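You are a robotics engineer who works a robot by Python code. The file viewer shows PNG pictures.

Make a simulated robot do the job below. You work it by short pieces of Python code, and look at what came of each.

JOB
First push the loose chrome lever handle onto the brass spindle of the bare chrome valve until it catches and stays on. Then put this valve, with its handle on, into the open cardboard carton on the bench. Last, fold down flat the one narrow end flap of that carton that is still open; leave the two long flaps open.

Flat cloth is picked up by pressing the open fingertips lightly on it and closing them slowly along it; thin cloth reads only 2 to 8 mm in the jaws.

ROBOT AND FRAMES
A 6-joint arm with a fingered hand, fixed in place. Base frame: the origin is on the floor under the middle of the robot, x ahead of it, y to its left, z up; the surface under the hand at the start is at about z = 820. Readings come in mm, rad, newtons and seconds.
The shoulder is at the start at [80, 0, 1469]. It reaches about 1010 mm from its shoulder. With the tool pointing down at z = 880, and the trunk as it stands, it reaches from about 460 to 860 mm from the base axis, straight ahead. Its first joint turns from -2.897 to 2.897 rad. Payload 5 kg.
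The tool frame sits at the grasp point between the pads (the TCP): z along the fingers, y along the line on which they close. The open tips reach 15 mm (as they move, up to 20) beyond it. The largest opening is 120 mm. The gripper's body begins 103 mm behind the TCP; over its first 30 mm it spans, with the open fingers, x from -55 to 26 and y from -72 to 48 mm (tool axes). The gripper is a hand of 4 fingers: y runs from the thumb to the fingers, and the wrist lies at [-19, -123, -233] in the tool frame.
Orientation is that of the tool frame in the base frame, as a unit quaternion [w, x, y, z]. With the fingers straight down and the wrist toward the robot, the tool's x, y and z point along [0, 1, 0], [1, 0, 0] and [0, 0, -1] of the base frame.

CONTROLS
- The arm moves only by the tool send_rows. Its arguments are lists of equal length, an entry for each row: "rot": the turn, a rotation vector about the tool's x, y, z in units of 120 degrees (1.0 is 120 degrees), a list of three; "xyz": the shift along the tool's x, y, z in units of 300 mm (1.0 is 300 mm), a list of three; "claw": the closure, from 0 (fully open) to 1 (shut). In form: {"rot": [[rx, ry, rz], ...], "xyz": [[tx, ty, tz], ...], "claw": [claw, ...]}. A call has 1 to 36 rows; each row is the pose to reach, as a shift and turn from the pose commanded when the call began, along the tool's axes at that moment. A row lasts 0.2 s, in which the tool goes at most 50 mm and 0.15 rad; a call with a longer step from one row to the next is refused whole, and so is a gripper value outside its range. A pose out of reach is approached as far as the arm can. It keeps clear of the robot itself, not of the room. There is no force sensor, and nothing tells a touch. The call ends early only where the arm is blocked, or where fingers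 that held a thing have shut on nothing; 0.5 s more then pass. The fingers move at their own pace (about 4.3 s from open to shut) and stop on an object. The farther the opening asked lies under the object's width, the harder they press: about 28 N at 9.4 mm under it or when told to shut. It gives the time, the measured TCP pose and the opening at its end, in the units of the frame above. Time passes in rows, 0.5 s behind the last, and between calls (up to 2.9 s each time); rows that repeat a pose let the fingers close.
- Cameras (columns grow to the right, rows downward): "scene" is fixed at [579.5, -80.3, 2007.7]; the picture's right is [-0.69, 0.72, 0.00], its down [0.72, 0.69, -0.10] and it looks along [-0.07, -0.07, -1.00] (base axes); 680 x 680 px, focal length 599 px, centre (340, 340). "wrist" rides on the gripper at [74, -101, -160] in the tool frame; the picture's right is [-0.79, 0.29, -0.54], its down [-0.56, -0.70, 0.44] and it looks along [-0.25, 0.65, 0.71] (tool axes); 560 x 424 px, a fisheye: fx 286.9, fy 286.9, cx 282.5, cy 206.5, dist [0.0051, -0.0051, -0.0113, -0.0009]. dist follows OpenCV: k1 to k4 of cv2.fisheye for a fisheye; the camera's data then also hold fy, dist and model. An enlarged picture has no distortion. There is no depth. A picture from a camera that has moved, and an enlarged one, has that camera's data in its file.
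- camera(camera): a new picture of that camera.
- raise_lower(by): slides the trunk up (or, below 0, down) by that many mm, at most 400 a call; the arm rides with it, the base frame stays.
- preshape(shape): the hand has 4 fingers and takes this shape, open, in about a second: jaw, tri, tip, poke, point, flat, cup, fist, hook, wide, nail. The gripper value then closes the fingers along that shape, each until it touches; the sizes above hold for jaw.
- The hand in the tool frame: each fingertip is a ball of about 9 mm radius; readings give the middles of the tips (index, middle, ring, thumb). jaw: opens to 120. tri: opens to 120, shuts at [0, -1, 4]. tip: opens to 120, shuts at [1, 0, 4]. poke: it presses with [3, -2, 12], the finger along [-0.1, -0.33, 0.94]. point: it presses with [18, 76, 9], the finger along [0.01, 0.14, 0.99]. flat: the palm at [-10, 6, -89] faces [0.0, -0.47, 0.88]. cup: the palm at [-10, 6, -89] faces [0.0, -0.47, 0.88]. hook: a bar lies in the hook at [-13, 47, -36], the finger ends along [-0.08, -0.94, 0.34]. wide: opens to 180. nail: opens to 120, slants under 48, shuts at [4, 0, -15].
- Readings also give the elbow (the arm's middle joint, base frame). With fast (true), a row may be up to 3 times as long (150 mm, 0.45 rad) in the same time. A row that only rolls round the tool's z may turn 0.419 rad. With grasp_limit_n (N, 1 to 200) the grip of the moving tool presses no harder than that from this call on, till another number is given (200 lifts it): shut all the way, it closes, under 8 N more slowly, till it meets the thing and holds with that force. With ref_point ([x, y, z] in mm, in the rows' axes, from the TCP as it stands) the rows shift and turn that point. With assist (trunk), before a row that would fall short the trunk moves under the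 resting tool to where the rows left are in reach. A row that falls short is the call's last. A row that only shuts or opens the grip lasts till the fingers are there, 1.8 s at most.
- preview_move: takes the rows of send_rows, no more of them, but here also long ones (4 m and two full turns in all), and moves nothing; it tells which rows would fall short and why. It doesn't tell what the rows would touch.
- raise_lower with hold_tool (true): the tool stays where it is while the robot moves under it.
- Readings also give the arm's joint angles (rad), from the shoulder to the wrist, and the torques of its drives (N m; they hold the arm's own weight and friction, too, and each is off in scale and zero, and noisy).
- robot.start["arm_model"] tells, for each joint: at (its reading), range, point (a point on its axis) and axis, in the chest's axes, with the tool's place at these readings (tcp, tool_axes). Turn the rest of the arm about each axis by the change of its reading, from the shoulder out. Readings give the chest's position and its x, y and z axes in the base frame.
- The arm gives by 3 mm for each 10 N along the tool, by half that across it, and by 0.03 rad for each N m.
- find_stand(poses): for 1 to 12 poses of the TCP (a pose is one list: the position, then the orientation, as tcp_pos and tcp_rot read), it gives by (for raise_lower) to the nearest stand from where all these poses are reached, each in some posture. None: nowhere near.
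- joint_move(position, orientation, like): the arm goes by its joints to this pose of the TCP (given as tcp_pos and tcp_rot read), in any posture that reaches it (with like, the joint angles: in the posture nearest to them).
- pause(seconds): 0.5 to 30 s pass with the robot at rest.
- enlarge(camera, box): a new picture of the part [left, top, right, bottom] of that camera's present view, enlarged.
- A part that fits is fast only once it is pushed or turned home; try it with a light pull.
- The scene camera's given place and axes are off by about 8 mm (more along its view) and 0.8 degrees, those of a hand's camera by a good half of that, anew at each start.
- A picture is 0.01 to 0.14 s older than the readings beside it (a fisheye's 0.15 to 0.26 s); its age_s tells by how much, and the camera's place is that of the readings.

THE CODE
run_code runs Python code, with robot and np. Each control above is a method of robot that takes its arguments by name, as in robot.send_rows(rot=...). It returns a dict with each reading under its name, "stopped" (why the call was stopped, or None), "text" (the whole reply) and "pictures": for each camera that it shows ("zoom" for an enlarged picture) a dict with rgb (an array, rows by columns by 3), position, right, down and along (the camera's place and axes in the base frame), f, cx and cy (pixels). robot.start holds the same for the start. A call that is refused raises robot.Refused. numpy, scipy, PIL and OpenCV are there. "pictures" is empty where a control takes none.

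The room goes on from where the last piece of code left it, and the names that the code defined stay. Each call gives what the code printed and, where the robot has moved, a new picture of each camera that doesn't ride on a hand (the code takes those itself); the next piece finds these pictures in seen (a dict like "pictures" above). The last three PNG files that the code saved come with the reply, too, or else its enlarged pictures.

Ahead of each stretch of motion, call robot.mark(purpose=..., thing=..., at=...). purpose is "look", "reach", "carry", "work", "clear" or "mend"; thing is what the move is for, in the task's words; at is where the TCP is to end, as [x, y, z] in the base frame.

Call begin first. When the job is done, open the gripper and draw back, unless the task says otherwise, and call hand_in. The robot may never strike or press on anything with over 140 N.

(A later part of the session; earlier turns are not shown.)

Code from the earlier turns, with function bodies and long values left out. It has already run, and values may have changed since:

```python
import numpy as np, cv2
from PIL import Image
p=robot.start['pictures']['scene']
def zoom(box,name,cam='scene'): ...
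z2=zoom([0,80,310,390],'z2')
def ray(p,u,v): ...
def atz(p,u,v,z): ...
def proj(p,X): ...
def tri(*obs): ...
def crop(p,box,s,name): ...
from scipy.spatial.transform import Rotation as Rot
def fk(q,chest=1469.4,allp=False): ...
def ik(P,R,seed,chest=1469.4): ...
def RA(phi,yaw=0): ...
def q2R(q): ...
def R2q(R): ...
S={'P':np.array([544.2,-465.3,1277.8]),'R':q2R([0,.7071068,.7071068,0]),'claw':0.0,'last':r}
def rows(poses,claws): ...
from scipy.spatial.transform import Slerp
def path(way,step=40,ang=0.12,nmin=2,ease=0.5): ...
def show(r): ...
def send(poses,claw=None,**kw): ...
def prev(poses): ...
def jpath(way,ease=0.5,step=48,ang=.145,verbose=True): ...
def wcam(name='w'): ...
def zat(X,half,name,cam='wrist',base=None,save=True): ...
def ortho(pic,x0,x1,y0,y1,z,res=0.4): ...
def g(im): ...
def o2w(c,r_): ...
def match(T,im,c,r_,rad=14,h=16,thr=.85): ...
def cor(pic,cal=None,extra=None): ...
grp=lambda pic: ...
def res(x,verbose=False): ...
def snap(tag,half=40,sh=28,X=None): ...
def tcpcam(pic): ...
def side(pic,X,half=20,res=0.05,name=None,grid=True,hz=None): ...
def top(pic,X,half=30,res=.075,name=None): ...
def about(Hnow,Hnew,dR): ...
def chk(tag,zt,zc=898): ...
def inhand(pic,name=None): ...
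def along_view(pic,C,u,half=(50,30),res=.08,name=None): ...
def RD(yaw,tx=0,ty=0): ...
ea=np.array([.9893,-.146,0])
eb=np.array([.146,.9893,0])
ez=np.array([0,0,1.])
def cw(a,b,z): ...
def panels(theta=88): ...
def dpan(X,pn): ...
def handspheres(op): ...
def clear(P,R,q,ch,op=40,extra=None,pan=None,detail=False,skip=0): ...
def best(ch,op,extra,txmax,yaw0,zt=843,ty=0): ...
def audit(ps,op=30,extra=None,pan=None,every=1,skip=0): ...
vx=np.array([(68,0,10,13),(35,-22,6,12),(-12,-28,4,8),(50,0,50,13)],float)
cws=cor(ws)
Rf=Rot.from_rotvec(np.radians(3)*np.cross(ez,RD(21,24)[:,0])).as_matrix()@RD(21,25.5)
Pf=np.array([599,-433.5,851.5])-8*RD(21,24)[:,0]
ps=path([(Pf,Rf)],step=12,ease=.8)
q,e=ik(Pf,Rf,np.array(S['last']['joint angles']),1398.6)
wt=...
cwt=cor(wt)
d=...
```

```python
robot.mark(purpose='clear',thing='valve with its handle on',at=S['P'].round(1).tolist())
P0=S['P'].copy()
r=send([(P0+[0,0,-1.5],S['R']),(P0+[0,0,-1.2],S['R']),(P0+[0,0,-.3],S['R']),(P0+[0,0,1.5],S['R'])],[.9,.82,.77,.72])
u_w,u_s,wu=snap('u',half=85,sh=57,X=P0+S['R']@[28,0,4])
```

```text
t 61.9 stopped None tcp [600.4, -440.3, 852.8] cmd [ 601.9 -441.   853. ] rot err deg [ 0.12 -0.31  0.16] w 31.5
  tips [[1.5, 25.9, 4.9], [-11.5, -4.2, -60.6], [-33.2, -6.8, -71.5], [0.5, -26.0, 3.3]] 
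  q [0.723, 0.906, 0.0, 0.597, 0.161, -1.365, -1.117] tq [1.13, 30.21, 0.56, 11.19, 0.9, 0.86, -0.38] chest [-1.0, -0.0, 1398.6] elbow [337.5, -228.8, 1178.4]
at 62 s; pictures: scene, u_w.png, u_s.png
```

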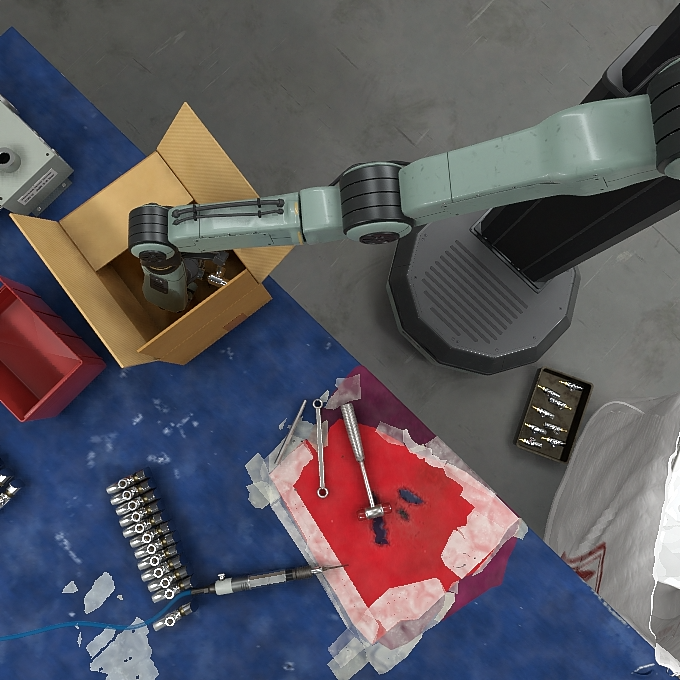

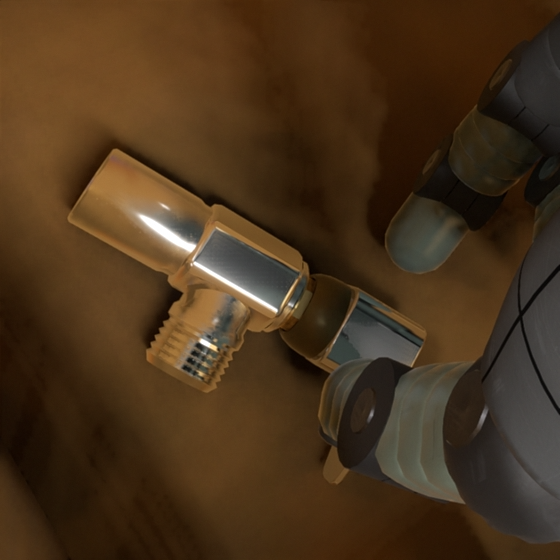

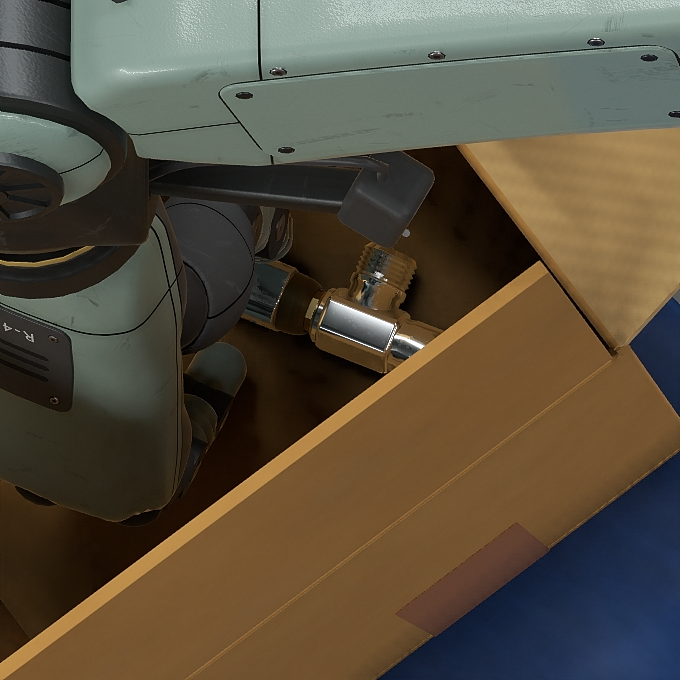

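```python
def RF(t): return Rot.from_rotvec(-np.radians(t)*ea).as_matrix()@RD(-8.4)
def flap_pose(th,rho,tilt,a=112):
    t=np.radians(th); R=RF(tilt)
    B=cw(a,-1.5,991.5)+rho*(-np.cos(t)*eb+np.sin(t)*ez)+11*(np.sin(t)*eb+np.cos(t)*ez)
    return B-R@[1,0,4.5],R
way=[([602,-437,930],RD(21,24)),([608,-432,1040],RD(18,17)),([622,-405,1135],Slerp([0,1],Rot.from_matrix([RD(18,17),RF(35)]))(.45).as_matrix()),(cw(110,-5,1140),RF(29)),flap_pose(98,99,35)]
ps1=path(way,step=38,ang=.14,ease=.45); print(len(ps1)); audit(ps1,op=20); prev(ps1)
ths=np.r_[93,88,np.linspace(82,8,11),2,-2,-4]
ps2=[flap_pose(t,np.interp(t,[0,45,90],[84,88,99]),np.interp(t,[-4,98],[10,35])) for t in ths]
audit(ps2,op=2,pan=[panels(min(t,88)) for t in ths],skip=4)
```

```text
16
0 [ 602. -440.  868.] [ 0.72  0.91  0.    0.63  0.17 -1.41 -1.11] 0.0 farwall (18, 8)
1 [ 602. -439.  886.] [ 0.73  0.91  0.    0.68  0.17 -1.47 -1.1 ] 0.0 farwall (19, 8)
2 [ 602. -438.  906.] [ 0.73  0.91  0.    0.74  0.19 -1.54 -1.09] 0.0 farwall (19, 8)
3 [ 602. -437.  931.] [ 0.73  0.92  0.    0.79  0.2  -1.61 -1.08] 0.0 farwall (19, 8)
4 [ 603. -436.  961.] [ 0.74  0.91  0.    0.9   0.23 -1.69 -1.05] 0.0 farflap (29, 8)
5 [ 605. -435.  996.] [ 0.75  0.92  0.    0.99  0.27 -1.76 -1.02] 0.0 farflap (39, 8)
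6 [ 607. -433. 1033.] [ 0.76  0.93  0.    1.07  0.31 -1.82 -0.98] 0.0 endflap (50, 7)
7 [ 612. -427. 1077.] [ 0.74  0.9   0.    1.27  0.27 -1.87 -0.9 ] 0.0 endflap (56, 2)
8 [ 618. -416. 1121.] [ 0.7   0.88  0.    1.45  0.2  -1.9  -0.83] 0.0 endflap (59, 2)
9 [ 624. -400. 1136.] [ 0.65  0.83  0.    1.6   0.11 -1.88 -0.78] 0.0 endflap (56, 1)
10 [ 629. -373. 1138.] [ 0.58  0.75  0.    1.74  0.01 -1.84 -0.7 ] 0.0 endflap (39, 1)
11 [ 634. -345. 1140.] [ 0.5   0.68  0.    1.84 -0.11 -1.8  -0.64] 0.0 endflap (25, 0)
12 [ 638. -327. 1140.] [ 0.44  0.64  0.    1.9  -0.2  -1.75 -0.59] 0.0 endflap (20, 3)
13 [ 641. -315. 1129.] [ 0.4   0.6   0.    1.91 -0.26 -1.72 -0.59] 0.0 endflap (12, 3)
14 [ 642. -306. 1111.] [ 0.37  0.56  0.    1.91 -0.3  -1.67 -0.58] 0.0 endflap (8, 3)
15 [ 644. -299. 1092.] [ 0.34  0.52  0.    1.9  -0.34 -1.61 -0.57] 0.0 endflap (14, 3)
16 every row is in reach
fingertips at the last pose, as now bent (base frame): [[667.0, -305.0, 1088.0], [642.0, -273.0, 1148.0], [637.0, -285.0, 1170.0], [616.0, -297.0, 1089.0]]
0 [ 643. -308. 1094.] [ 0.37  0.53  0.    1.9  -0.3  -1.62 -0.57] 0.0 endflap (18, 4)
1 [ 641. -316. 1095.] [ 0.4   0.54  0.    1.89 -0.27 -1.63 -0.58] 0.0 endflap (10, 4)
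2 [ 640. -326. 1094.] [ 0.43  0.55  0.    1.88 -0.23 -1.63 -0.58] 0.0 endflap (11, 4)
3 [ 638. -339. 1091.] [ 0.46  0.56  0.    1.86 -0.19 -1.63 -0.58] 0.0 endflap (12, 4)
4 [ 636. -350. 1086.] [ 0.5   0.57  0.    1.83 -0.14 -1.63 -0.58] 0.0 endflap (13, 4)
5 [ 635. -360. 1081.] [ 0.53  0.58  0.    1.81 -0.1  -1.62 -0.58] 0.0 endflap (15, 4)
6 [ 633. -370. 1074.] [ 0.56  0.58  0.    1.78 -0.05 -1.61 -0.58] 0.0 endflap (16, 4)
7 [ 632. -378. 1066.] [ 0.59  0.59  0.    1.75 -0.02 -1.6  -0.57] 0.0 endflap (18, 4)
8 [ 631. -387. 1058.] [ 0.61  0.59  0.    1.72  0.02 -1.59 -0.57] 0.0 endflap (19, 4)
9 [ 630. -394. 1049.] [ 0.63  0.59  0.    1.69  0.06 -1.58 -0.57] 0.0 endflap (19, 4)
10 [ 629. -399. 1040.] [ 0.66  0.6   0.    1.66  0.09 -1.56 -0.57] 0.0 endflap (20, 4)
11 [ 629. -404. 1029.] [ 0.67  0.6   0.    1.63  0.13 -1.55 -0.57] 0.0 endflap (20, 4)
12 [ 628. -407. 1019.] [ 0.69  0.6   0.    1.6   0.16 -1.53 -0.57] 0.0 endflap (20, 4)
13 [ 628. -408. 1010.] [ 0.7   0.6   0.    1.57  0.18 -1.52 -0.57] 0.0 endflap (20, 4)
14 [ 628. -409. 1004.] [ 0.71  0.59  0.    1.56  0.2  -1.51 -0.57] 0.0 endflap (20, 4)
15 [ 628. -409. 1001.] [ 0.71  0.59  0.    1.55  0.21 -1.51 -0.57] 0.0 endflap (19, 4)
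at 62 s; pictures: scene
```

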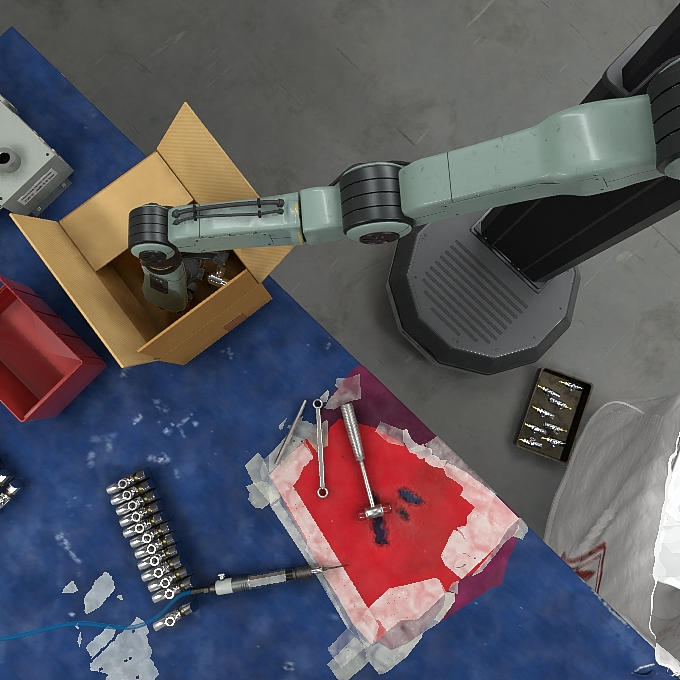

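```python
way[3]=(cw(110,3,1138),RF(30))
ps1=path(way,step=38,ang=.14,ease=.45); n=len(ps1)
robot.mark(purpose='reach',thing='open narrow end flap of the carton',at=ps1[-1][0].round(1).tolist())
r=send(ps1,np.interp(np.arange(n),[0,3,10],[.72,.72,.88]))
v_w,v_s,wv=snap('v',half=85,sh=100,X=S['P']+[0,-40,-30])
```

```text
t 65.6 stopped None tcp [642.4, -299.8, 1092.6] cmd [ 643.9 -299.2 1092.3] rot err deg [-0.09 -0.26 -0.27] w 13.9
  tips [[2.0, 16.6, 5.4], [-11.3, -3.8, -55.3], [-33.9, -9.5, -65.8], [-0.4, -16.7, 3.5]] 
  q [0.346, 0.513, 0.0, 1.909, -0.34, -1.611, -0.564] tq [1.27, 23.28, 0.39, 10.61, 0.14, 2.24, -0.36] chest [-1.1, 0.3, 1398.6] elbow [299.2, -80.2, 1060.2]
at 66 s; pictures: scene, v_w.png, v_s.png
```

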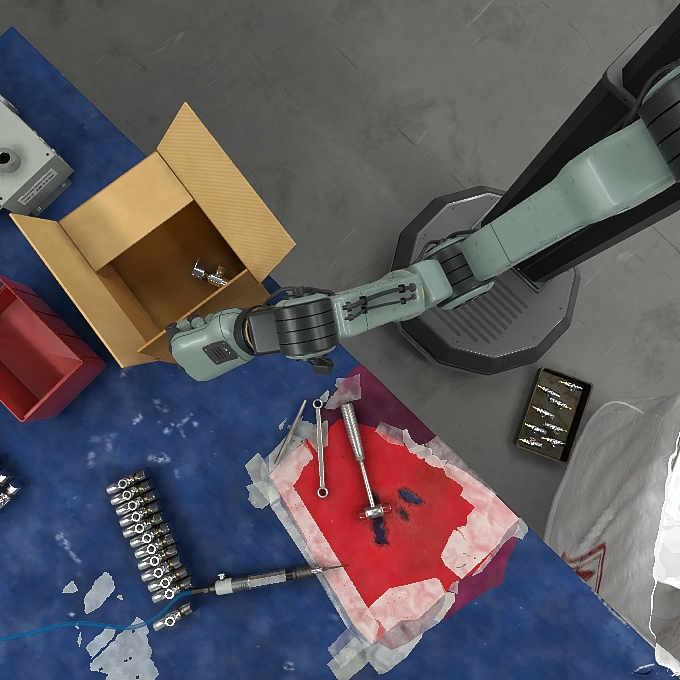

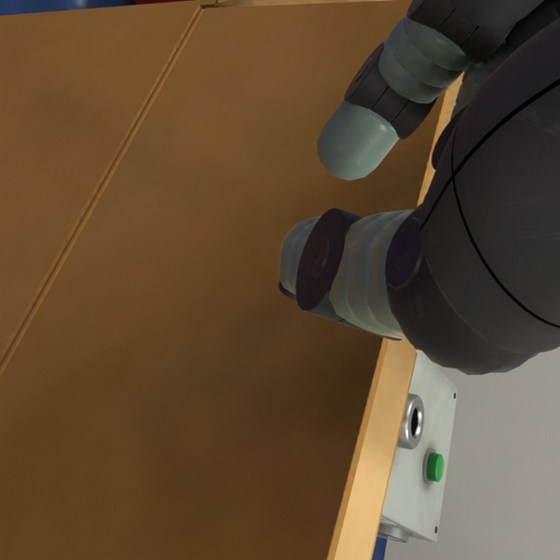

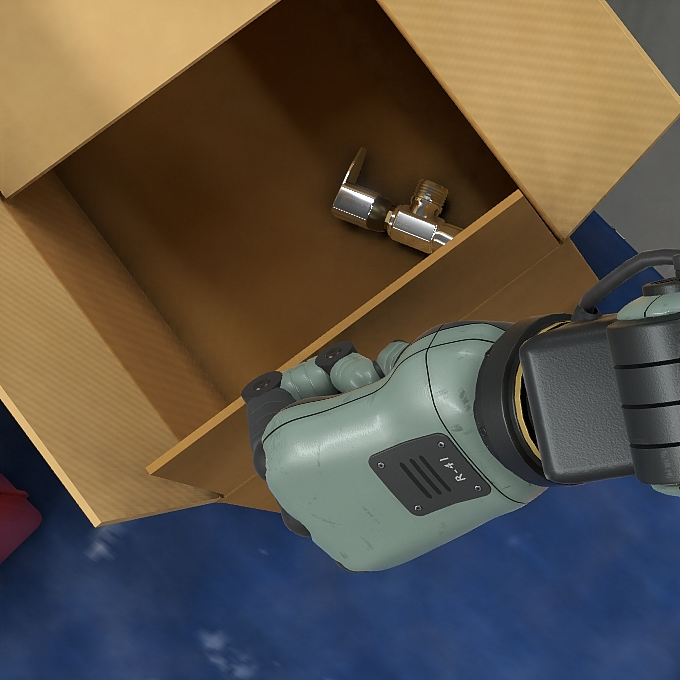

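```python
vz=zat([585,-415,840],28,'vz',cam='scene')
robot.mark(purpose='work',thing='open narrow end flap of the carton',at=ps2[-1][0].round(1).tolist())
r=send(ps2)
x_w,x_s,wx=snap('x',half=85,sh=150,X=S['P']+[0,-40,-10])
Image.fromarray(vz['rgb']).save('vz.png')
Image.fromarray(wx['rgb']).resize((1120,848),Image.BICUBIC).save('w.png')
```

```text
t 69.2 stopped None tcp [626.2, -408.0, 1010.9] cmd [ 627.7 -409.2 1001.2] rot err deg [-0.29 -0.41 -0.2 ] w 12.2
  tips [[2.1, 15.5, 4.8], [-11.3, -3.8, -55.3], [-33.9, -9.5, -65.8], [0.0, -17.4, 3.8]] 
  q [0.71, 0.597, 0.0, 1.564, 0.201, -1.517, -0.56] tq [2.16, 15.32, 0.66, 5.77, 0.13, 0.69, -0.53] chest [-2.0, 1.2, 1398.7] elbow [277.2, -171.4, 1085.0]
at 69 s; pictures: scene, x_s.png, vz.png, w.png
```

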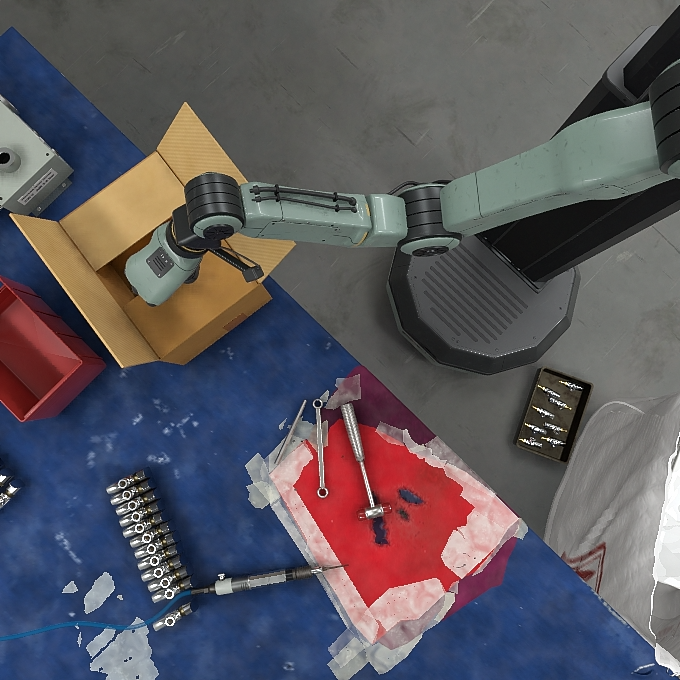

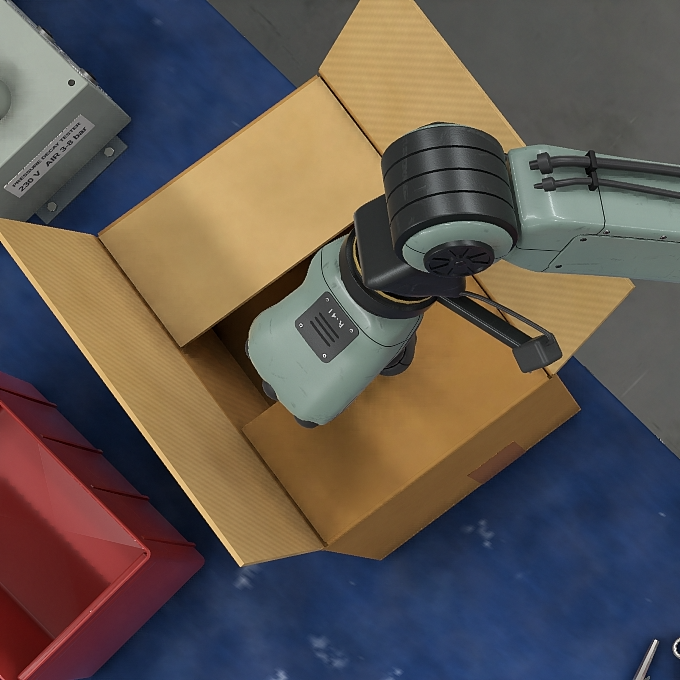

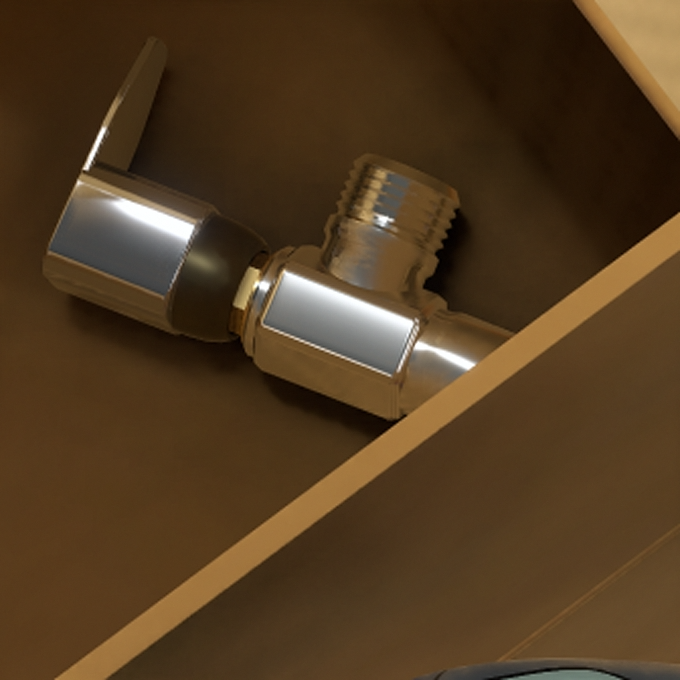

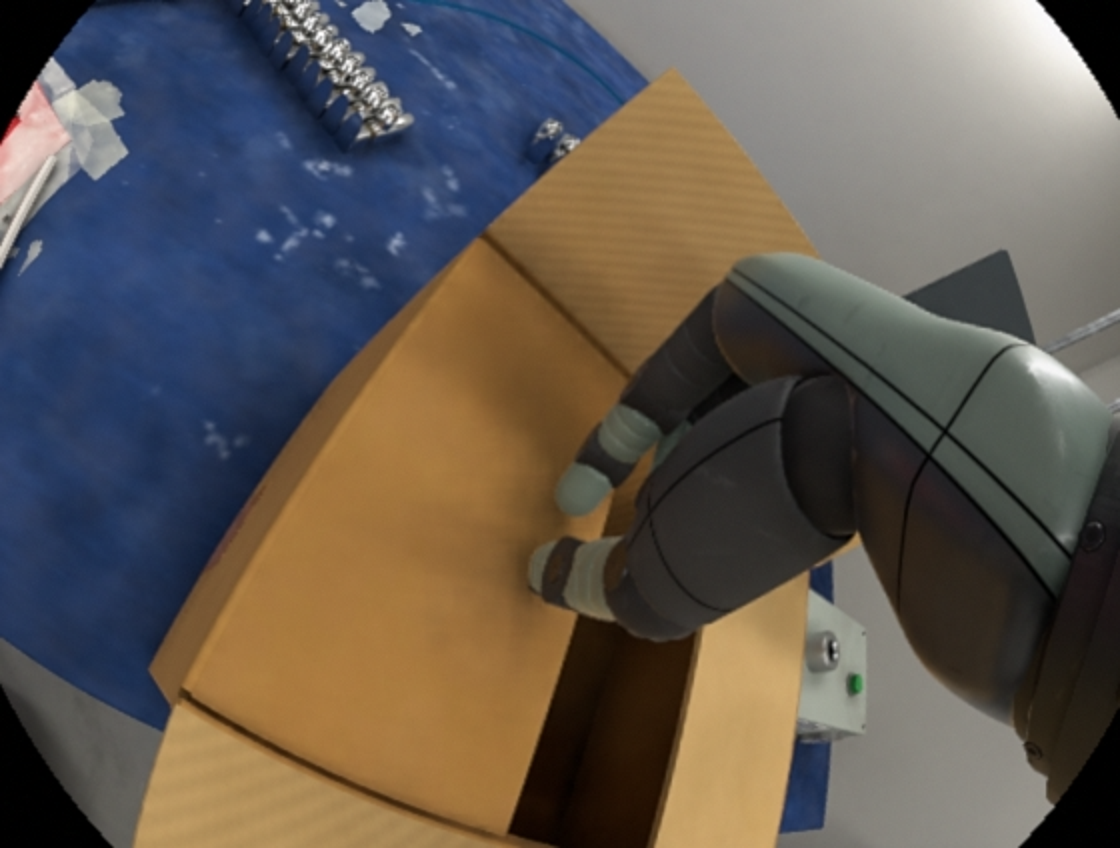

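```python
P0=S['P'].copy()
ps=path([(P0+[0,0,25],S['R']),(P0+[0,0,85]+12*eb,S['R'])],step=18,ease=.5)
robot.mark(purpose='clear',thing='folded narrow end flap',at=ps[-1][0].round(1).tolist())
n=len(ps); r=send(ps,np.interp(np.arange(n),[0,1,n-1],[.88,.88,.6]))
y_w,y_s,wy=snap('y',half=85,sh=150,X=cw(106,-120,992))
Image.fromarray(wy['rgb']).resize((1120,848),Image.BICUBIC).save('w.png')
yz=zat(cw(2,-80,992),60,'yz',base=wy)
for th in (0,5,10): print(th,proj(cor(yz),cw(4,-1.5-111*np.cos(np.radians(th)),993+111*np.sin(np.radians(th)))))
```

```text
t 70.6 stopped None tcp [626.8, -397.2, 1086.2] cmd [ 629.5 -397.3 1086.2] rot err deg [-0.32  0.16 -0.32] w 42.3
  tips [[0.1, 31.5, 4.9], [-11.3, -3.8, -55.3], [-33.9, -9.5, -65.8], [-0.3, -33.1, 3.2]] 
  q [0.695, 0.688, 0.0, 1.658, 0.19, -1.698, -0.515] tq [1.67, 26.18, 0.46, 10.16, 0.86, 2.09, -0.34] chest [0.3, 0.1, 1398.6] elbow [299.8, -183.9, 1106.9]
0 [[446.761 321.686]]
5 [[461.298 328.094]]
10 [[474.305 333.98 ]]
at 71 s; pictures: scene, y_s.png, w.png, yz.png
```

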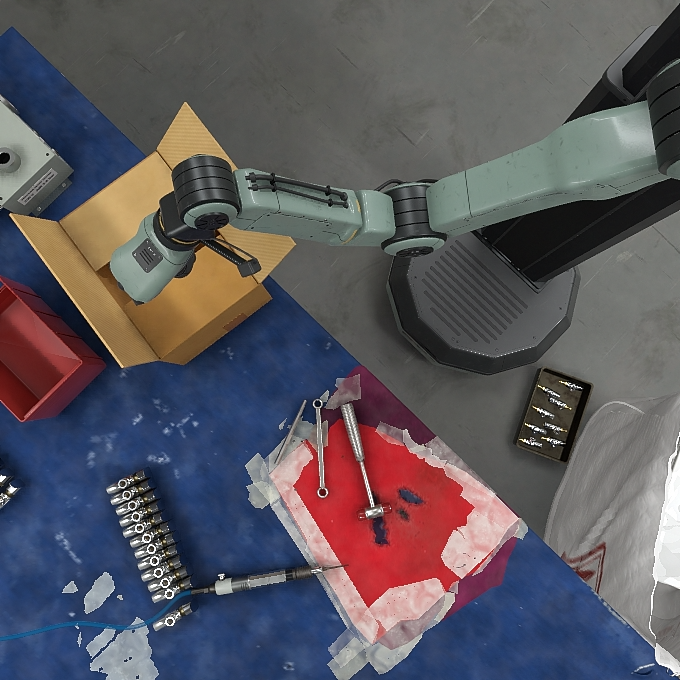

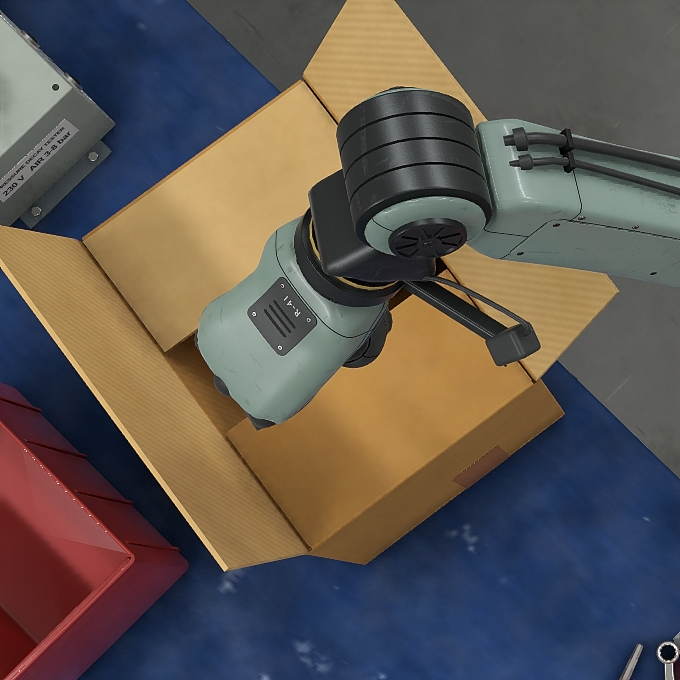

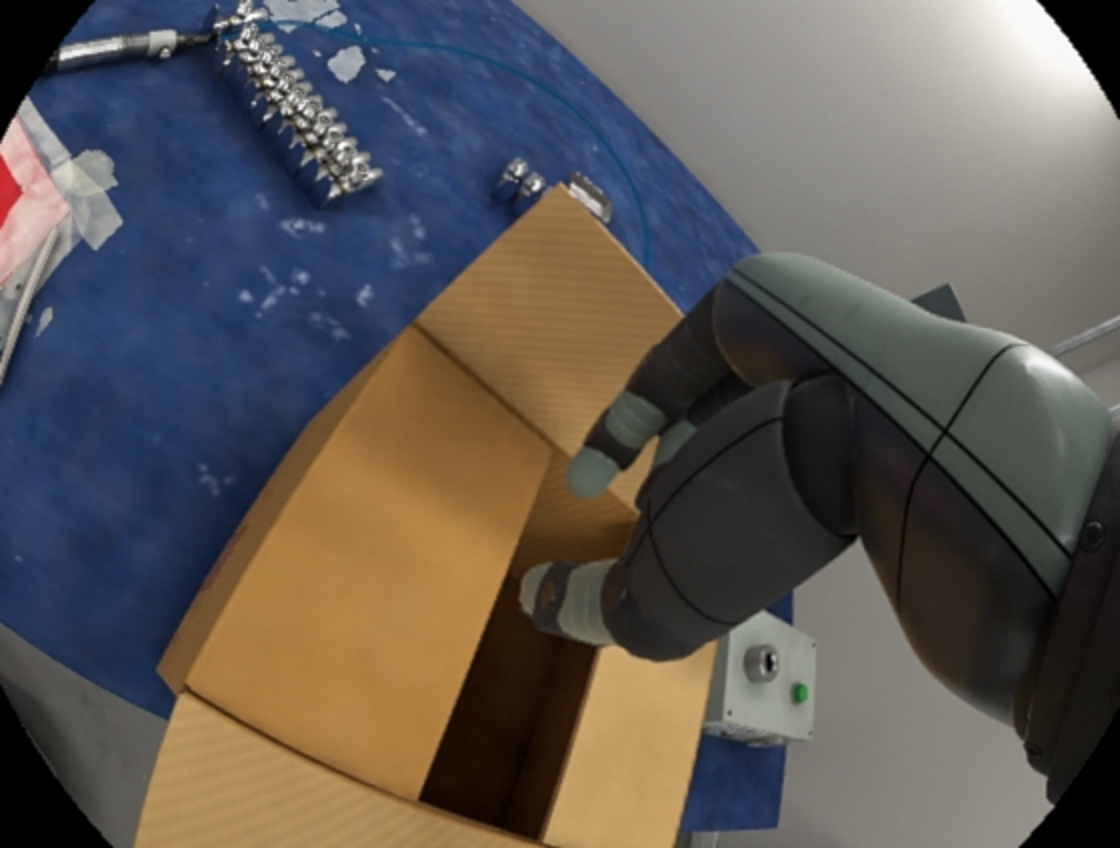

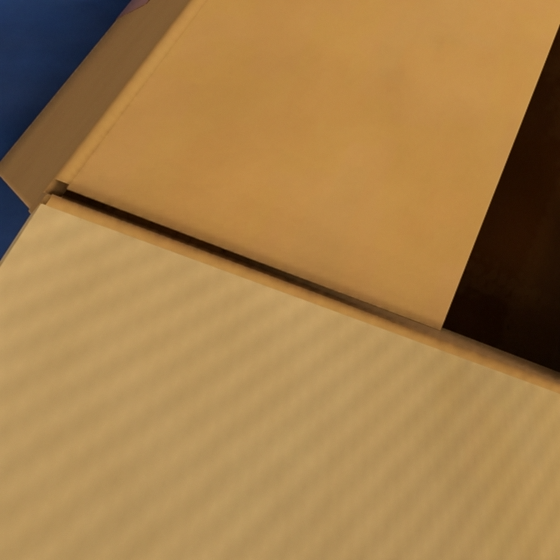

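```python
ps=path([([632,-350,1150],RF(14)),([640,-190,1180],RF(20))],step=35,ease=.5); audit(ps,op=100,every=2)
pr=robot.preview_move(**rows(ps,[0]*len(ps))); print(pr['text'])
if 'every row is in reach' in pr['text']:
    robot.mark(purpose='clear',thing='carton',at=[640,-190,1180])
    r=send(ps,np.interp(np.arange(len(ps)),[0,4],[.45,0]))
    fz=zoom([0,80,310,390],'fz')
    fs=robot.camera(camera='scene')['pictures']['scene']
    Image.fromarray(np.hstack([z2['rgb'],fz['rgb']])).save('fz.png')
    Image.fromarray(np.clip(np.abs(fs['rgb'].astype(int)-p['rgb'])*3,0,255).astype(np.uint8)).save('diff.png')
```

```text
0 [ 630. -388. 1106.] [ 0.67  0.71  0.    1.69  0.17 -1.74 -0.5 ] 0.0 endflap (41, 1)
2 [ 633. -338. 1155.] [ 0.57  0.73  0.    1.83  0.07 -1.88 -0.47] 0.0 endflap (36, 3)
4 [ 637. -249. 1177.] [ 0.38  0.71  0.    1.98 -0.11 -1.99 -0.42] 0.0 endflap (92, 3)
6 [ 640. -190. 1180.] [ 0.24  0.68  0.    2.04 -0.24 -2.01 -0.4 ] 0.013 endflap (142, 3)
every row is in reach
fingertips at the last pose, as now bent (base frame): [[670.0, -196.0, 1176.0], [636.0, -182.0, 1236.0], [628.0, -197.0, 1254.0], [606.0, -186.0, 1177.0]]
t 72.5 stopped None tcp [640.1, -202.7, 1179.9] cmd [ 640. -190. 1180.] rot err deg [ 0.05 -0.36 -0.18] w 107.9
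  tips [[-0.4, 67.1, 3.0], [-11.3, -3.8, -55.3], [-33.9, -9.5, -65.8], [-0.4, -68.2, 3.1]] 
  q [0.269, 0.691, 0.0, 2.03, -0.22, -2.011, -0.401] tq [1.19, 24.41, 0.39, 8.17, 0.42, 2.17, -0.31] chest [0.2, -0.2, 1398.7] elbow [358.7, -74.9, 1111.2]
fz (680, 680, 3) {'position': array([ 579.5,  -80.3, 2007.7]), 'right': array([-0.693,  0.721,  0.   ]), 'down': array([ 0.717,  0.69 , -0.095]), 'along': array([-0.069, -0.066, -0.995]), 'f': 1313.8, 'cx': 745.8, 'cy': 570.3, 'age_s': 0.108}
at 75 s; pictures: scene, fz.png, diff.png
```

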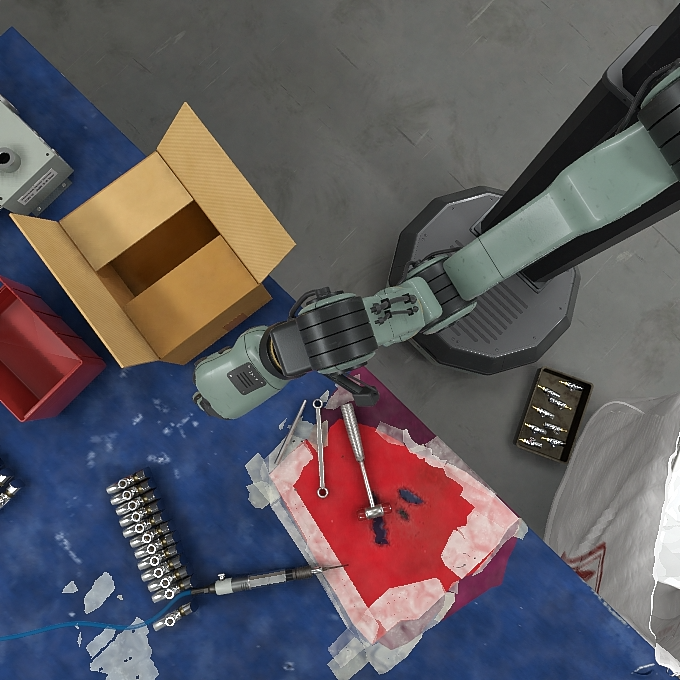

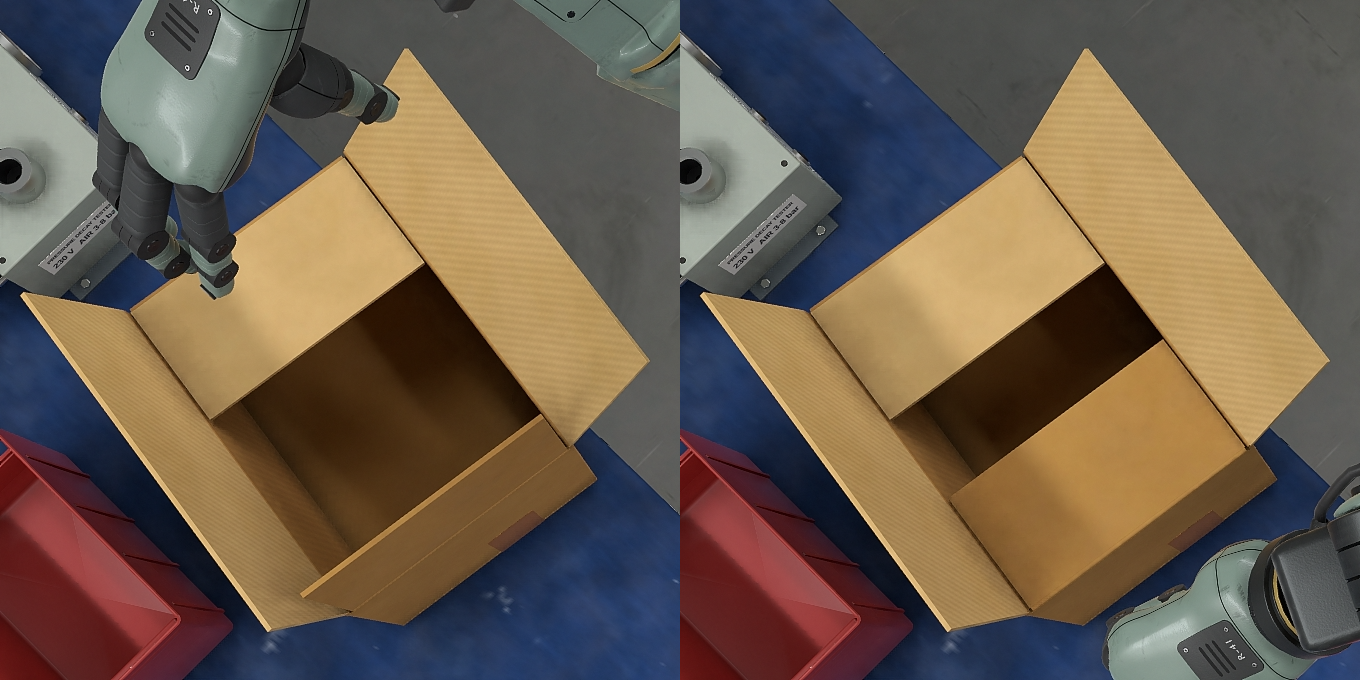

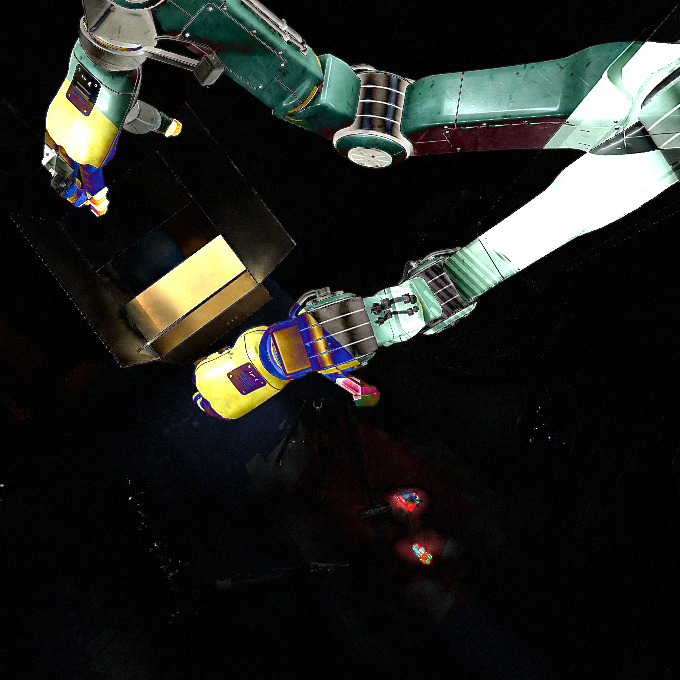

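Request:
hand_in()

```text
Handed in.
```

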